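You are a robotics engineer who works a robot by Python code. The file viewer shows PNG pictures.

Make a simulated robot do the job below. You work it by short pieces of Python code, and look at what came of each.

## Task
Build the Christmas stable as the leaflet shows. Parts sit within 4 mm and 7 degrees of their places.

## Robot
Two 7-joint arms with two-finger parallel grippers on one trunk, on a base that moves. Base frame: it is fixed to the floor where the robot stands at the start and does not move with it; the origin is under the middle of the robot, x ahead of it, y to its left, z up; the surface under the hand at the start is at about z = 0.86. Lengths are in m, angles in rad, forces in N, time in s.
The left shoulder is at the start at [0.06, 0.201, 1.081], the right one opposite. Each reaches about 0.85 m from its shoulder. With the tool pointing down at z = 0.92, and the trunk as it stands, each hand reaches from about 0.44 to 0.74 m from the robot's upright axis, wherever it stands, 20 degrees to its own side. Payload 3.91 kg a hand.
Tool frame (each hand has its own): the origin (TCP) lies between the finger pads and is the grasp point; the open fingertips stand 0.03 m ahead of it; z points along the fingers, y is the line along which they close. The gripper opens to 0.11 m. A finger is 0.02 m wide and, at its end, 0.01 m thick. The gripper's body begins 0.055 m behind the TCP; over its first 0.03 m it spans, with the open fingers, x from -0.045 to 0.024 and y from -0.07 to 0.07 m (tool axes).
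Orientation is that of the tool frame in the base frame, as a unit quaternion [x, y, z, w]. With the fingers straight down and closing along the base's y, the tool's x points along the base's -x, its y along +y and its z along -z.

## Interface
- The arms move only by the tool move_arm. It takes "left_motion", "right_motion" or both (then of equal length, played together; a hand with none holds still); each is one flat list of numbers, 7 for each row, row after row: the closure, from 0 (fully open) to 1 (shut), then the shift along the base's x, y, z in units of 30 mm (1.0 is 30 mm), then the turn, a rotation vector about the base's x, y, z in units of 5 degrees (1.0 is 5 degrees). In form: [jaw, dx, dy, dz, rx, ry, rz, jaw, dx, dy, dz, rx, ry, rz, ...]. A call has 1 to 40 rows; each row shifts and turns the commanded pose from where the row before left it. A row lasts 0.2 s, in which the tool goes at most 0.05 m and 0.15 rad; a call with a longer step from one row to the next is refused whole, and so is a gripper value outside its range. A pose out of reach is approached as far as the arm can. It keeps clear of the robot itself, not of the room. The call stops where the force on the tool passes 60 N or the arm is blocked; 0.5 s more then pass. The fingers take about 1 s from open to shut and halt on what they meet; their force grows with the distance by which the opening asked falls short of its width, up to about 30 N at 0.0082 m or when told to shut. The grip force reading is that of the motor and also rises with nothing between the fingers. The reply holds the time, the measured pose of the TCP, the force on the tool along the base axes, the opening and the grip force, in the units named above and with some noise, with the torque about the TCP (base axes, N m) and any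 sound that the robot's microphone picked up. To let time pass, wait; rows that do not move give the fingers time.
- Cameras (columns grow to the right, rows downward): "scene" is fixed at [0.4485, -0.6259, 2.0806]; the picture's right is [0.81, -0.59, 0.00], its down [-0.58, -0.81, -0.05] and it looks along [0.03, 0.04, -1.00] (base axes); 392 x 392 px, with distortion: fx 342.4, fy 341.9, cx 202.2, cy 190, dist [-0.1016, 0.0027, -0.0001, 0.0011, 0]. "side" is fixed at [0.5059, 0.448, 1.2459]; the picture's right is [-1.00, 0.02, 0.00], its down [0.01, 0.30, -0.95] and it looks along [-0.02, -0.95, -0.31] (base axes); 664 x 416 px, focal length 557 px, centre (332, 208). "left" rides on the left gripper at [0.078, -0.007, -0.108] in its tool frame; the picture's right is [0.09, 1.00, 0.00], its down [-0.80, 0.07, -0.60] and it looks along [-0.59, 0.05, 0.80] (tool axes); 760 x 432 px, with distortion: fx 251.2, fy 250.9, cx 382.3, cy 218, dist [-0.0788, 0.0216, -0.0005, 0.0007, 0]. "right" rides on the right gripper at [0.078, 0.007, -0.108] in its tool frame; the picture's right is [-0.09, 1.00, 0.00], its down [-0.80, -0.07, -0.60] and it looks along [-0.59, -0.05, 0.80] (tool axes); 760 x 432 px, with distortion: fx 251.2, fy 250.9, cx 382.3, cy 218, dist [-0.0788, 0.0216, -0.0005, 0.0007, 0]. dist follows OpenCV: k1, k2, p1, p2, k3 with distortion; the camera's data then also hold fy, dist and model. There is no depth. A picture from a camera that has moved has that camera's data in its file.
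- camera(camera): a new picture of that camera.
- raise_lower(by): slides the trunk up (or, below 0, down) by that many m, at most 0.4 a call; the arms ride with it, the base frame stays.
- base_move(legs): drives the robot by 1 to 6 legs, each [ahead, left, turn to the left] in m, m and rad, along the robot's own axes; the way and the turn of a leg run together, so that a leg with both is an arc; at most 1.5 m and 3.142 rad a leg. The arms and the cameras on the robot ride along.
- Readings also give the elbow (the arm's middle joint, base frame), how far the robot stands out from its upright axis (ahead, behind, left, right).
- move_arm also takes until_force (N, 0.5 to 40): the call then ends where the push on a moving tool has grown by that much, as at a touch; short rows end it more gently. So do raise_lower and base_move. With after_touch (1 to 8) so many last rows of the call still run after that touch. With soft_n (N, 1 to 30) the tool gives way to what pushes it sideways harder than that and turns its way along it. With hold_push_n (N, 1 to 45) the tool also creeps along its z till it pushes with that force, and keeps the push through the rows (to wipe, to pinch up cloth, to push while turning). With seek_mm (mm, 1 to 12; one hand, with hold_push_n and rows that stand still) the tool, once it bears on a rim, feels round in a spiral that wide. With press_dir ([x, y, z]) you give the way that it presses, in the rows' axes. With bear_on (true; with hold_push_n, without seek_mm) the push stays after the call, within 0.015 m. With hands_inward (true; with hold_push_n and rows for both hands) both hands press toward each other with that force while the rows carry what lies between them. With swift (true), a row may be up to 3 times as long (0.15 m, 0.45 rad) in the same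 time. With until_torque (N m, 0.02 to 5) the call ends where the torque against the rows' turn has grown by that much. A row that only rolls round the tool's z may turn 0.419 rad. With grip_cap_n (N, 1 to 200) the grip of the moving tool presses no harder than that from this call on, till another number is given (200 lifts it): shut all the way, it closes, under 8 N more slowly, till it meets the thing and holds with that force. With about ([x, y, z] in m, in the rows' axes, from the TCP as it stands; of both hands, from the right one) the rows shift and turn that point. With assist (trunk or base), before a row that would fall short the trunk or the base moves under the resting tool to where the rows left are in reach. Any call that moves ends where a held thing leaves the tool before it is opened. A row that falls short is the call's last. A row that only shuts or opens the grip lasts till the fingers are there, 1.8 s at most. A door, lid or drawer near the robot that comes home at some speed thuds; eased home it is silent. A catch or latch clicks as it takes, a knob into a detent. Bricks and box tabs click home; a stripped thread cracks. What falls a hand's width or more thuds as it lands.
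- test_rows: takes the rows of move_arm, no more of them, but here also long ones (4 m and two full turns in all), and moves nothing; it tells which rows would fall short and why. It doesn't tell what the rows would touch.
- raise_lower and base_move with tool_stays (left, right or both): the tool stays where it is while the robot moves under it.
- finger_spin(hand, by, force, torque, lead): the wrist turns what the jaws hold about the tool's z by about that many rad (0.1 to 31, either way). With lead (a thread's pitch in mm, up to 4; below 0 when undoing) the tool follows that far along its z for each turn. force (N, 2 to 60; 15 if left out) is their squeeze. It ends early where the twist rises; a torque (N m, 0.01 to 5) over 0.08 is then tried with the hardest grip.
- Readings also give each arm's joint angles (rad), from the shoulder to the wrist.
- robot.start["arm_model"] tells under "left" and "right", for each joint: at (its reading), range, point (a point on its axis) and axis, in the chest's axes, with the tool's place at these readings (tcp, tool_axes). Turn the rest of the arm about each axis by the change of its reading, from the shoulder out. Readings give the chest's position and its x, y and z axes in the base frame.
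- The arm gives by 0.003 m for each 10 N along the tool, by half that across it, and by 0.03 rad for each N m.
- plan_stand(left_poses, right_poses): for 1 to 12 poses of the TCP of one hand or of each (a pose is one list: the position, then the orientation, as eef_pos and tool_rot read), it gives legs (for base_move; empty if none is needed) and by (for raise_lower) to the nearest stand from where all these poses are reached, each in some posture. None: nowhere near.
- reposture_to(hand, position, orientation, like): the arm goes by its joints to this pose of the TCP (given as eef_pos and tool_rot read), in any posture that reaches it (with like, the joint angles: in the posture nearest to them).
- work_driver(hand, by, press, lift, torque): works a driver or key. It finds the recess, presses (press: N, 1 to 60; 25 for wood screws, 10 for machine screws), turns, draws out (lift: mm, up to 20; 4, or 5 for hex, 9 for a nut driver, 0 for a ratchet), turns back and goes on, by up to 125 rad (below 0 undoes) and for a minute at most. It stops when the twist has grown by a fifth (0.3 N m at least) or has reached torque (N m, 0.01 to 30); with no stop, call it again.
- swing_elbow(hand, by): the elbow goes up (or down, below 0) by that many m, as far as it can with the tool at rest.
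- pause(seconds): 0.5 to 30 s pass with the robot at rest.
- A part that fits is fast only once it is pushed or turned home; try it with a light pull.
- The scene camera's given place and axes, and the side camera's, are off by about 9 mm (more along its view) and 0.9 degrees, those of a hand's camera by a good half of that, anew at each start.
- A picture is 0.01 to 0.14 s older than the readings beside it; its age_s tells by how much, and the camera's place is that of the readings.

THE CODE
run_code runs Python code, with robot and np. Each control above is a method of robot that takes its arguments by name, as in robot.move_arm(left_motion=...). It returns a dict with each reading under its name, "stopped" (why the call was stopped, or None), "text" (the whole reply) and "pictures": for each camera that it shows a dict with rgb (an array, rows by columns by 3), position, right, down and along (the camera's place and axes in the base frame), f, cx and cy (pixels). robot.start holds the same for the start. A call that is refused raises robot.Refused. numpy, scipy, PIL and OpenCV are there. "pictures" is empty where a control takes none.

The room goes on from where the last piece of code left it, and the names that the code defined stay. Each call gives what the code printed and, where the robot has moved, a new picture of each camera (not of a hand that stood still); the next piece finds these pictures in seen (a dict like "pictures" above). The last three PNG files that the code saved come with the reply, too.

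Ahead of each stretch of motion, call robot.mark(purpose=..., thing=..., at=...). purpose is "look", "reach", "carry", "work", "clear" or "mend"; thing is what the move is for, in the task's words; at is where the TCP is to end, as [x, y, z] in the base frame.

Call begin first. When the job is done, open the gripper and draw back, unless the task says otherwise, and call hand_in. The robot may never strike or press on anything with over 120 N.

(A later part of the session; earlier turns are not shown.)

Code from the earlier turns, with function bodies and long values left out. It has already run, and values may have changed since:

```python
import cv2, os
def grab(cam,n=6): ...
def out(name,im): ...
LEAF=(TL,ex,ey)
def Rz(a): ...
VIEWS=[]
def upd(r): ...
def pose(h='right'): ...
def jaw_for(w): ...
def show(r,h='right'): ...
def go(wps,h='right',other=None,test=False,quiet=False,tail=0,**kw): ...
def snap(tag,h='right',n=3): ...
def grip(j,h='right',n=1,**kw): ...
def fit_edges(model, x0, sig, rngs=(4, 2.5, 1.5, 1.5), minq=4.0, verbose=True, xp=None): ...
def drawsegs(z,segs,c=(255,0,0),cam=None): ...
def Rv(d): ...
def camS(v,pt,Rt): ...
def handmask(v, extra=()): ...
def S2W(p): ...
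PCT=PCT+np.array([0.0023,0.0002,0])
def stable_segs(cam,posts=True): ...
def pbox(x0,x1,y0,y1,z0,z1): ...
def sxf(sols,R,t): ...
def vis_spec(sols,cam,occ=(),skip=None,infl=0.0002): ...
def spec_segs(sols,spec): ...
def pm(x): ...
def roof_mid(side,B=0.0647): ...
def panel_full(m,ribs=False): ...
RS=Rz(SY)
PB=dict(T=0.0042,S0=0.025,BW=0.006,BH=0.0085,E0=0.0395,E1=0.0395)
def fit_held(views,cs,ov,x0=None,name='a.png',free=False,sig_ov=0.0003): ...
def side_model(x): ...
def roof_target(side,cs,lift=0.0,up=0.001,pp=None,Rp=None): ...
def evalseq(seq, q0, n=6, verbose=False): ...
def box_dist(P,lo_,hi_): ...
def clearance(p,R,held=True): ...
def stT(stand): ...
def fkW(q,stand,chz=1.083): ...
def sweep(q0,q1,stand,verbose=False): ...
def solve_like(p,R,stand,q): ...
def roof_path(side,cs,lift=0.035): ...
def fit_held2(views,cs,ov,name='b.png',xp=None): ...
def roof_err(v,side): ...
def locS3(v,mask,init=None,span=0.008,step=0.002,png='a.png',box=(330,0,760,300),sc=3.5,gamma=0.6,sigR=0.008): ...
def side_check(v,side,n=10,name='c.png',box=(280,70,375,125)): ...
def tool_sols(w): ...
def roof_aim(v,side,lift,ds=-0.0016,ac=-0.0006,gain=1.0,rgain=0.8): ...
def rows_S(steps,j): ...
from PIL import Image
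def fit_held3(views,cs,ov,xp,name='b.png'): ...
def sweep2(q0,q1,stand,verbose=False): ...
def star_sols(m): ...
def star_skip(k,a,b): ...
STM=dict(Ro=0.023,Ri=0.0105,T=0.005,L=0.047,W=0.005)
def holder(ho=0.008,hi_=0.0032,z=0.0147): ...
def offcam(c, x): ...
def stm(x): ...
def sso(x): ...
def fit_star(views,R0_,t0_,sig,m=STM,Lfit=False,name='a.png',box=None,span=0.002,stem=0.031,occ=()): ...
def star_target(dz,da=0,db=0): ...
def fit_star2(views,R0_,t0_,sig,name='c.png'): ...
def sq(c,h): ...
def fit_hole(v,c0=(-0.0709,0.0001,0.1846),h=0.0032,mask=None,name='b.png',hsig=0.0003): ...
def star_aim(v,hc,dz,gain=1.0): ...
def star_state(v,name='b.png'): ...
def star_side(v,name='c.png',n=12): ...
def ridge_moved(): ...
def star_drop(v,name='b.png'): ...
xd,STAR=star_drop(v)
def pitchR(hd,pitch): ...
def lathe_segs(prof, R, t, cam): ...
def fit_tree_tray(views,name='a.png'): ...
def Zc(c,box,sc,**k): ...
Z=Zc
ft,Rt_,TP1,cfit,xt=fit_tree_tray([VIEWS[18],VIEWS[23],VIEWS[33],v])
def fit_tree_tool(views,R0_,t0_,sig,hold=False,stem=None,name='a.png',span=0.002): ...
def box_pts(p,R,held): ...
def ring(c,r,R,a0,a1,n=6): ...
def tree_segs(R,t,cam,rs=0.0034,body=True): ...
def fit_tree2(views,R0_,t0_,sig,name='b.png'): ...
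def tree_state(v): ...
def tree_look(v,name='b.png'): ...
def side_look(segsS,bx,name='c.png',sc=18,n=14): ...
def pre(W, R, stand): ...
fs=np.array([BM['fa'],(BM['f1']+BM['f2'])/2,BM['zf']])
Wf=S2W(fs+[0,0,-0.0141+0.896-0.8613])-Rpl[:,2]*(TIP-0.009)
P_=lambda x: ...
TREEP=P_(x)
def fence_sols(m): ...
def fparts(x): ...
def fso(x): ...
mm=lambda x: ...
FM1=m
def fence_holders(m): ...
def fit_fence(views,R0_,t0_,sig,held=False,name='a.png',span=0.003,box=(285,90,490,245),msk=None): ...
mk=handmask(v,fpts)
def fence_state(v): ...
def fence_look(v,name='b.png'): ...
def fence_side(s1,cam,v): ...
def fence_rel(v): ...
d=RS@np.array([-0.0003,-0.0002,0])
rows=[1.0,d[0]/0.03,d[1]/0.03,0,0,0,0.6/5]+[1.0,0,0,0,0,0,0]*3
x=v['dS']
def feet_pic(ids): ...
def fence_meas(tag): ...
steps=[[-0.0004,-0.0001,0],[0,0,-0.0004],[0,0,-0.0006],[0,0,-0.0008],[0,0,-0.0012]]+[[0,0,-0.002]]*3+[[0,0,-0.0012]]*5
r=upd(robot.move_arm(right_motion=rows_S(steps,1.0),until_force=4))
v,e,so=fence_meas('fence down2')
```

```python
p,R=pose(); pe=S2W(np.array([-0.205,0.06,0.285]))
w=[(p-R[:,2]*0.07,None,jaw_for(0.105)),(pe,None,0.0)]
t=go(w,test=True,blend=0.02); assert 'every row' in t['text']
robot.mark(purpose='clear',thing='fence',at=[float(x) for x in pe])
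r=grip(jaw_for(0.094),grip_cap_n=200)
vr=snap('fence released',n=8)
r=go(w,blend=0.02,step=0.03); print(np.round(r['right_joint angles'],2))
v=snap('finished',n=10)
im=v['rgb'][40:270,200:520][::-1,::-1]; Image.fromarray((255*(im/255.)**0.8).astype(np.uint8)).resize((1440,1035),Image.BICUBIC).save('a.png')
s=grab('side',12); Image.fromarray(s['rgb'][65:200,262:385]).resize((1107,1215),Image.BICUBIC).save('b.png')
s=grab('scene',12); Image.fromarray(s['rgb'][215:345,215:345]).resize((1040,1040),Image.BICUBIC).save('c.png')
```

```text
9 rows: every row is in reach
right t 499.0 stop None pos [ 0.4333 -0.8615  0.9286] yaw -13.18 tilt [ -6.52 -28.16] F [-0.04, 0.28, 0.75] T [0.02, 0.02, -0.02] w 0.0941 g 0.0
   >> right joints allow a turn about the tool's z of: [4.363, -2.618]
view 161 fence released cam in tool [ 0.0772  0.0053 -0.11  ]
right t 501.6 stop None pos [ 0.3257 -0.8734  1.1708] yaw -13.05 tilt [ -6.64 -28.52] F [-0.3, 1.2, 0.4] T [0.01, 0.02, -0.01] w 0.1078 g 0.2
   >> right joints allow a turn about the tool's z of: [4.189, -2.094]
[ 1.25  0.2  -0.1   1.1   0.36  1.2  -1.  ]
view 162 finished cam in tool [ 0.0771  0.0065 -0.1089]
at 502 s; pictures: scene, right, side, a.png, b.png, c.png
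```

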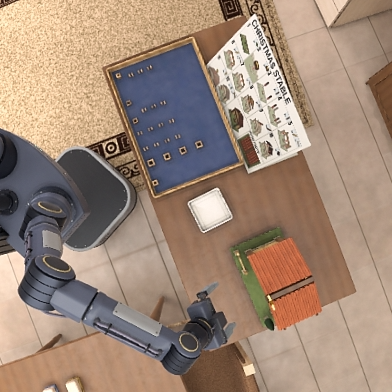

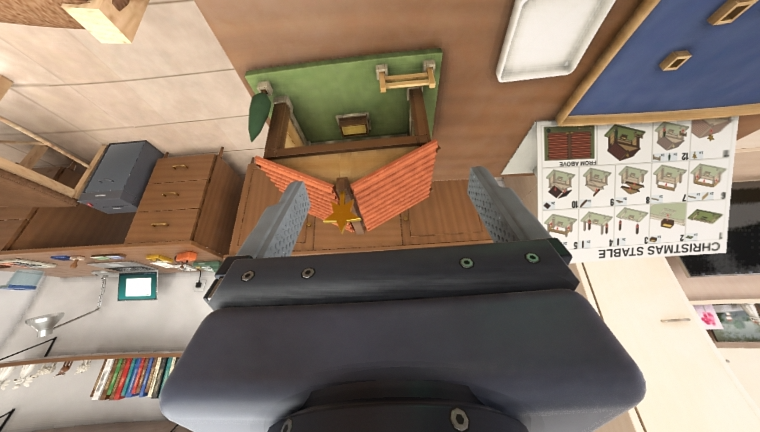

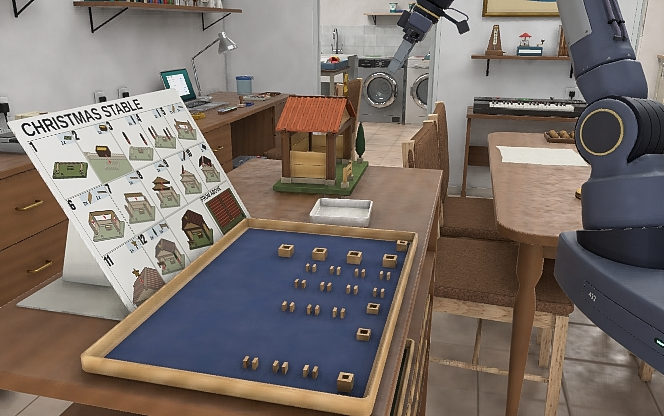

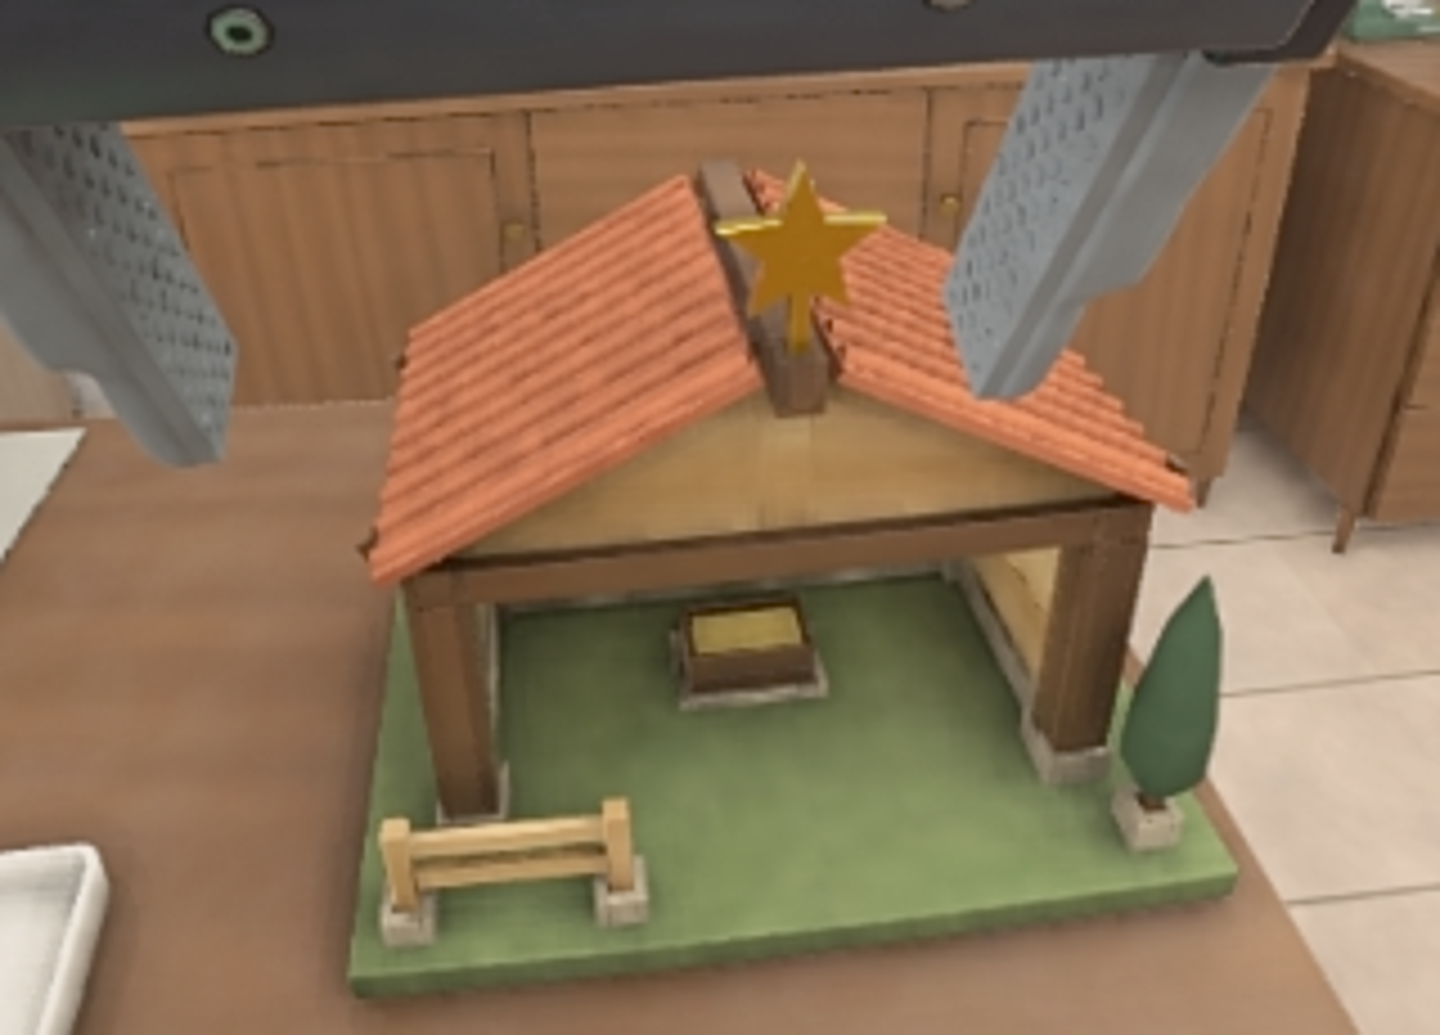

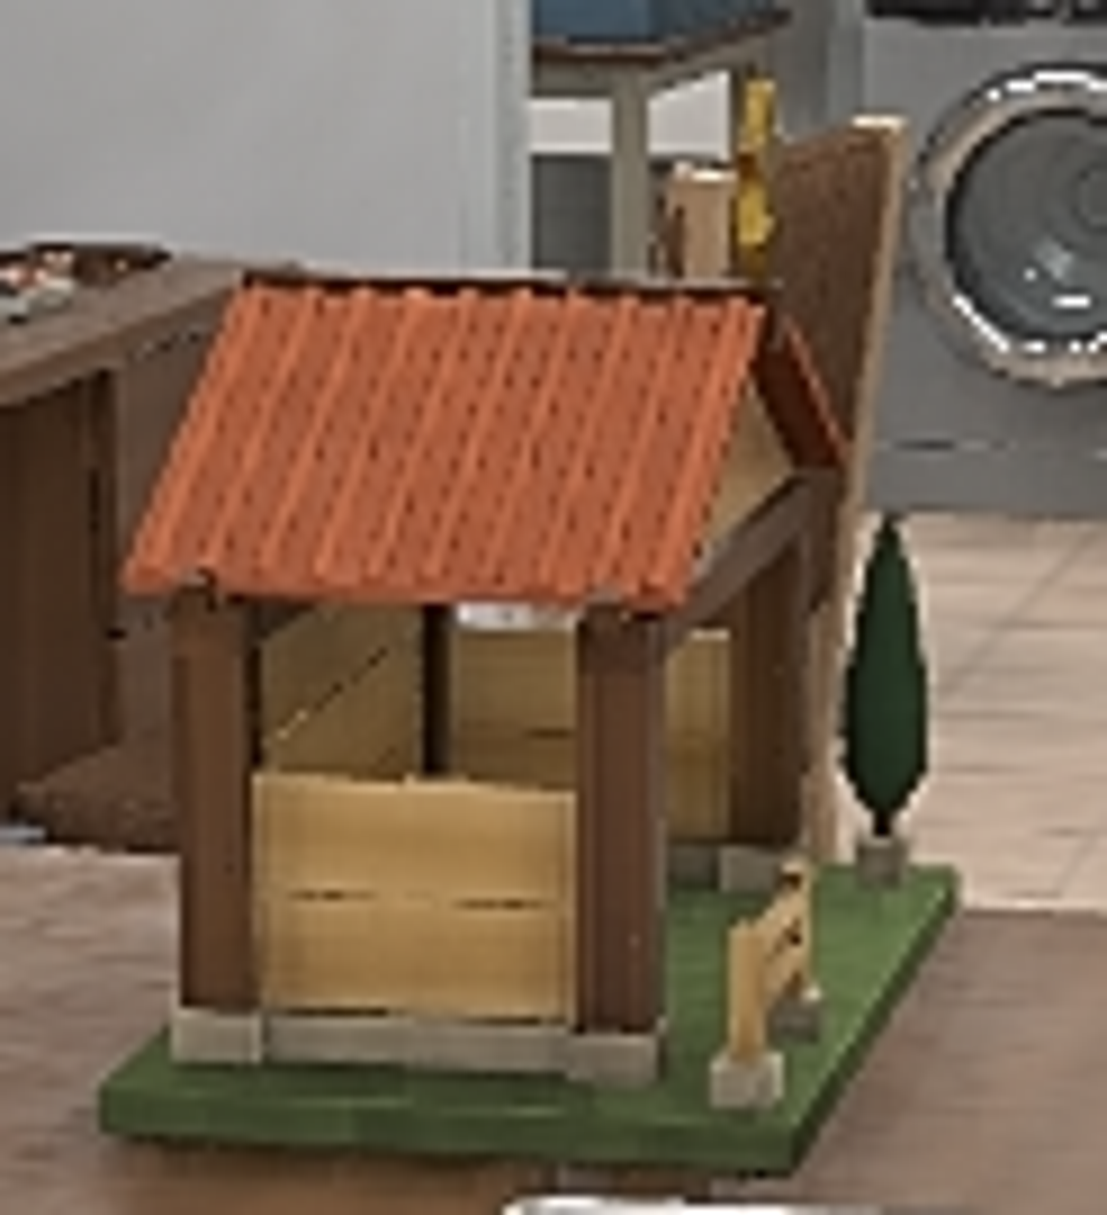

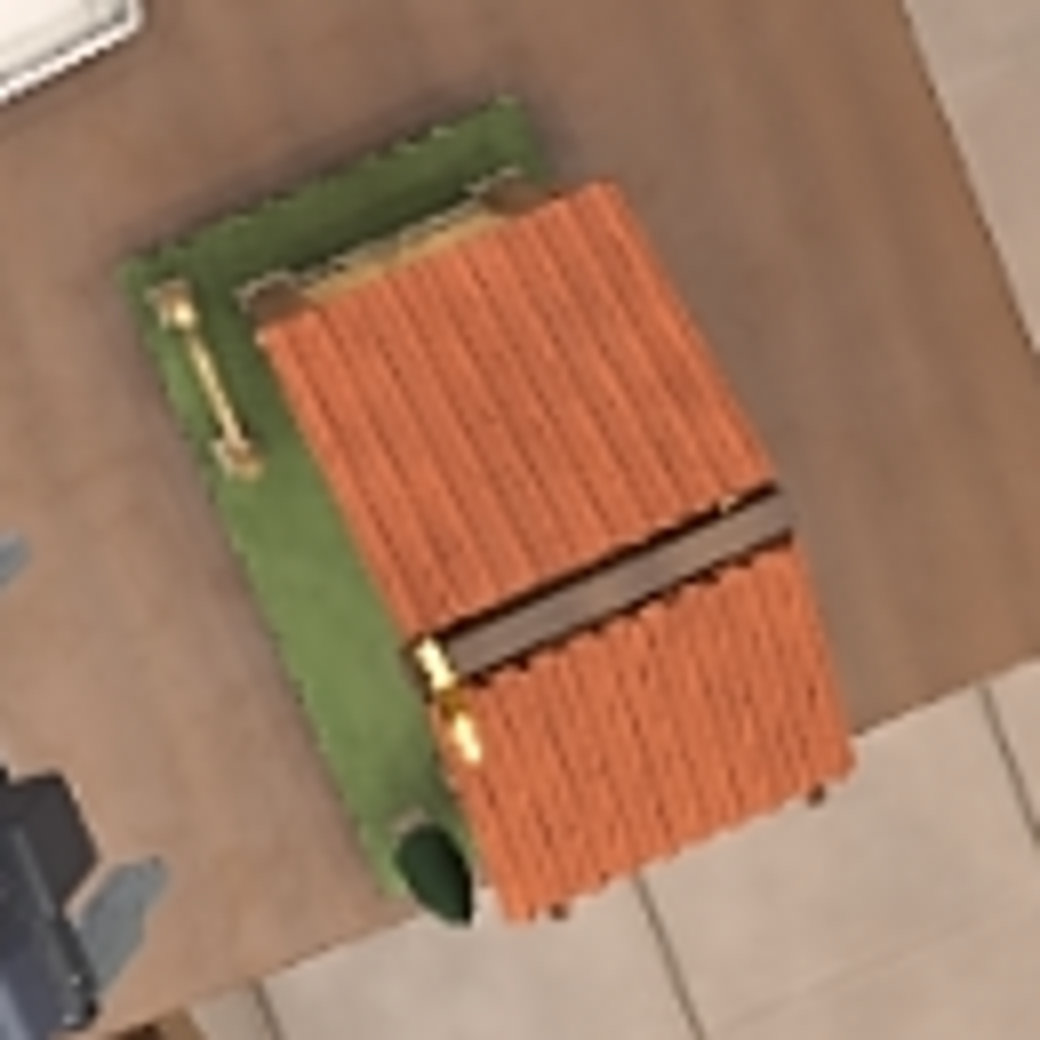

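```python
m2=handmask(v)
locS3(v,m2,init=[-0.002,0,0,0,0.01,0.005],span=0.004,png=None); locS3(v,m2,init=v['dS'],span=0,png=None)
pt,Rt=v['S']; cm=camS(v,pt,Rt); camp=pt+Rt@PCT
def check(name,so0,c,skip=None,occ=(),sig=(0.002,0.002,0.002,0.02,0.02,0.02)):
    sp=vis_spec(so0,camp,occ=occ,skip=skip)
    so=lambda x:[((V-c)@Rv(x[3:]).T+c+x[:3],F) for V,F in so0]
    mm=lambda x:[(cm,spec_segs(so(x),sp),m2)]
    x,sd=fit_edges(mm,np.zeros(6),sig,rngs=(1.5,1.2,1.0),minq=3,verbose=False)
    print('%-8s off mm'%name,np.round(x[:3]*1000,1),'deg',np.round(np.degrees(x[3:]),1),' sd',np.round(sd[:3]*1000,1)); return mm(x)[0][1]
SG_=[]
for nm,sd_ in (('left',1),('right',-1)):
    m_,e_,n_=roof_mid(sd_); tR_=np.c_[[1.,0,0],np.cross(n_,[1.,0,0]),n_]
    SG_+=check(nm,sxf(panel_full(PB)[:1],tR_,m_+[-0.075,0,0]),m_,occ=STAR,sig=(0.002,0.002,0.002,0.01,0.01,0.01))
cst=np.array([-0.0709,0.0001,0.1846-0.0148+0.0455]); SG_+=check('star',sxf(star_sols(STM),Rz(90),cst),cst,skip=lambda k,a,b:k==5 or star_skip(k,a,b),sig=(0.0007,0.002,0.002,0.03,0.03,0.03))
fo=fs+[0,0,-0.0125]; SG_+=check('fence',sxf(fence_sols(FM1),Rz(90),fo),fo+[0,0,0.006],occ=[pbox(fs[0]-0.0084,fs[0]+0.0084,b_-0.0084,b_+0.0084,-0.015,-0.001) for b_ in(0.06,0.13)],sig=(0.0006,0.002,0.002,0.03,0.03,0.01))
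z=drawsegs(Z(cm,(230,35,460,245),5.5,gamma=0.8),stable_segs(camp)); drawsegs(z,SG_+lathe_segs(TP1,*TREEP,camp),(0,255,255)); out('a.png',np.ascontiguousarray(z.im[::-1,::-1]))
q=VIEWS[107]['rgb']; Image.fromarray(np.ascontiguousarray(np.rot90(q[0:230,230:400],-1))).resize((1380,1020),Image.BICUBIC).save('b.png')
print([ (i,q['tag']) for i,q in enumerate(VIEWS[:6])], type(LEAF), getattr(LEAF,'shape',None))
```

```text
coarse [-0.7  0.7 -0.   0.  10.   5. ]
n 900 med 0.19 in 0.92
tool in S [-206.21   57.11  285.77] corr [-1.  -1.9  0. ] [0.55 0.39 0.31] sd [0.3  0.23 0.13]
n 899 med 0.19 in 0.92
tool in S [-206.22   57.13  285.77] corr [-1.  -1.8  0. ] [0.54 0.38 0.31] sd [0.3  0.23 0.13]
left     off mm [ 0.1 -0.   0.9] deg [0.2 0.1 0.3]  sd [0.7 0.1 0.4]
right    off mm [-1.3  0.5  1. ] deg [ 0.3 -0.3  0. ]  sd [1.2 0.5 0.7]
star     off mm [ 0.2 -0.4 -0.8] deg [-0.  -2.  -0.2]  sd [0.7 0.2 0.4]
fence    off mm [-0.1 -0.2  1.4] deg [ 0.8 -1.9  0.3]  sd [0.5 0.3 0.8]
[(0, 'start'), (1, 'startL'), (2, 'way1'), (3, 'above manger'), (4, 'above manger b'), (5, 'at manger')] <class 'tuple'> None
at 502 s; pictures: a.png, b.png
```

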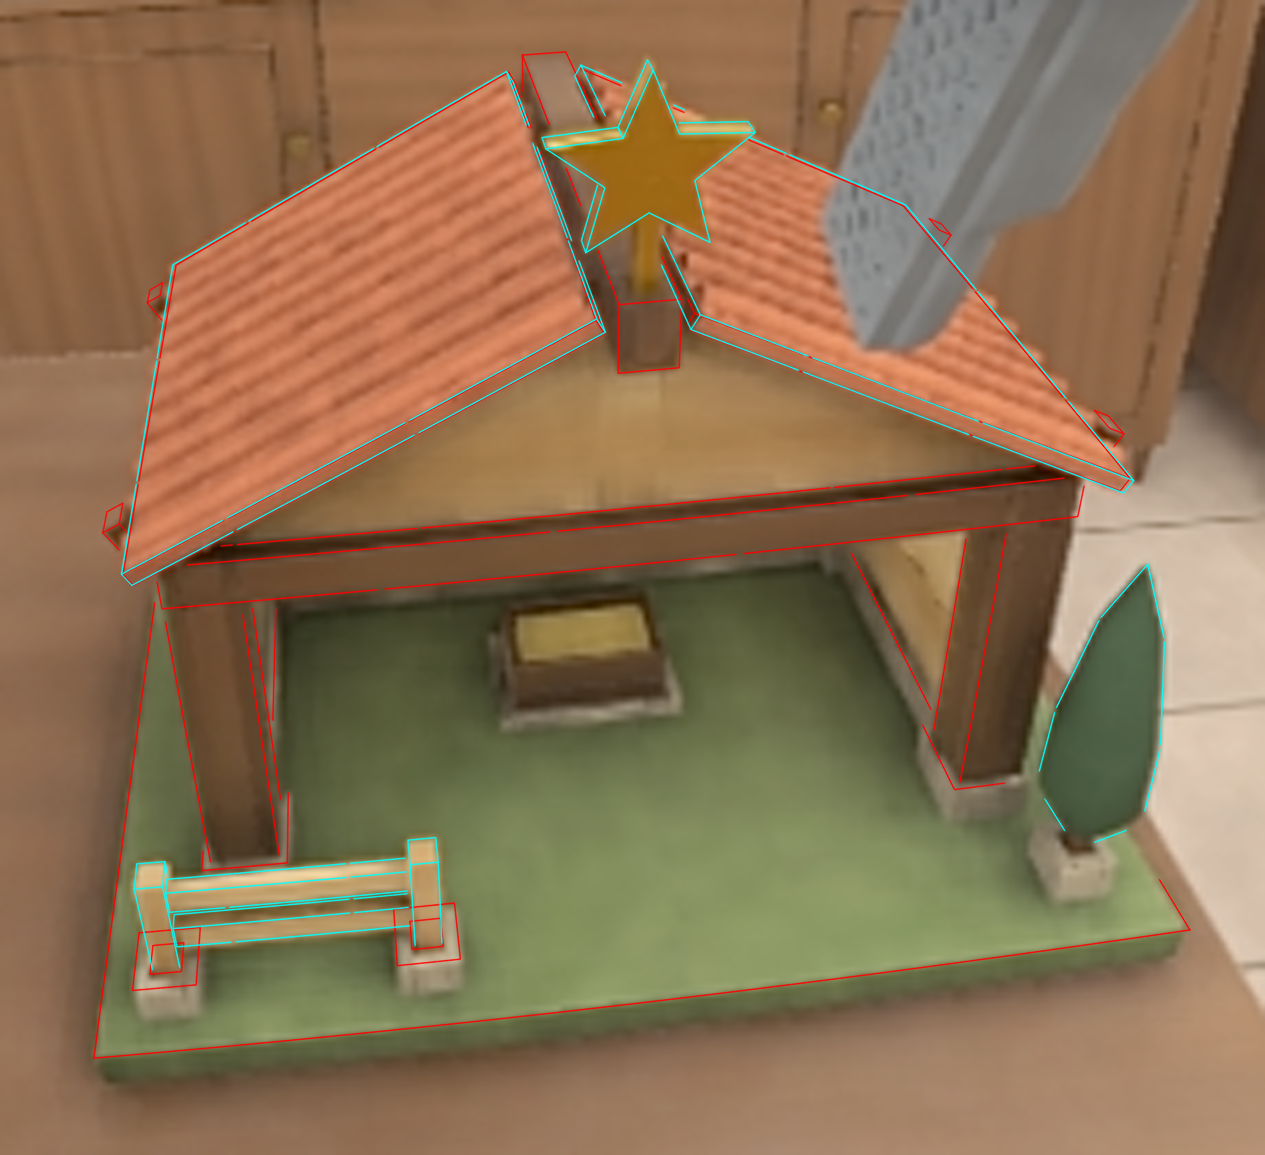

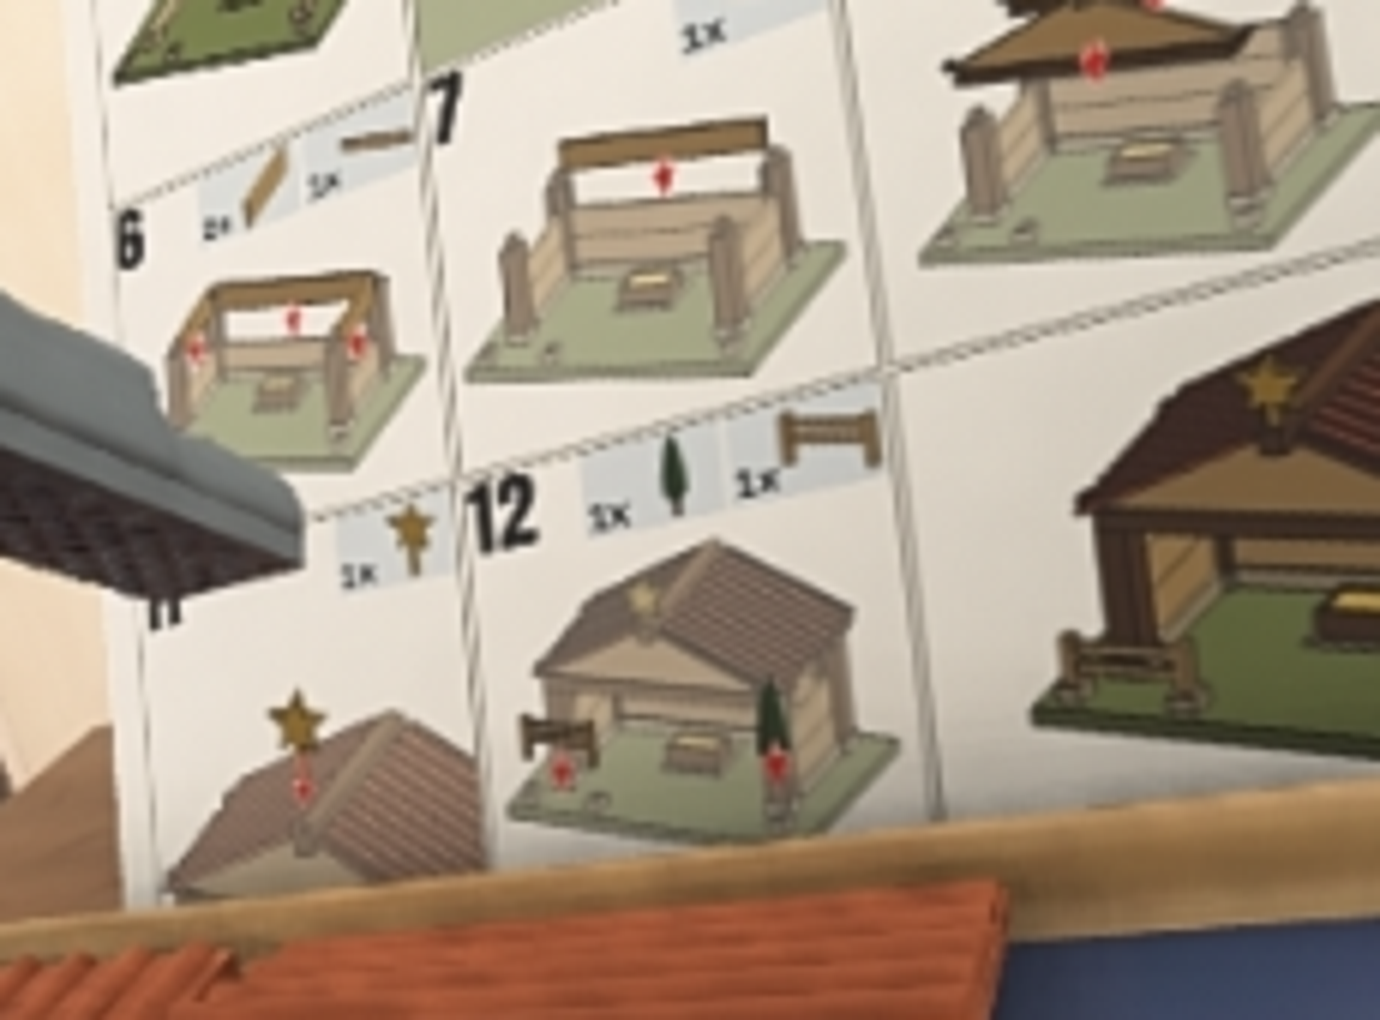

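Request:
hand_in()

```text
Handed in.
```

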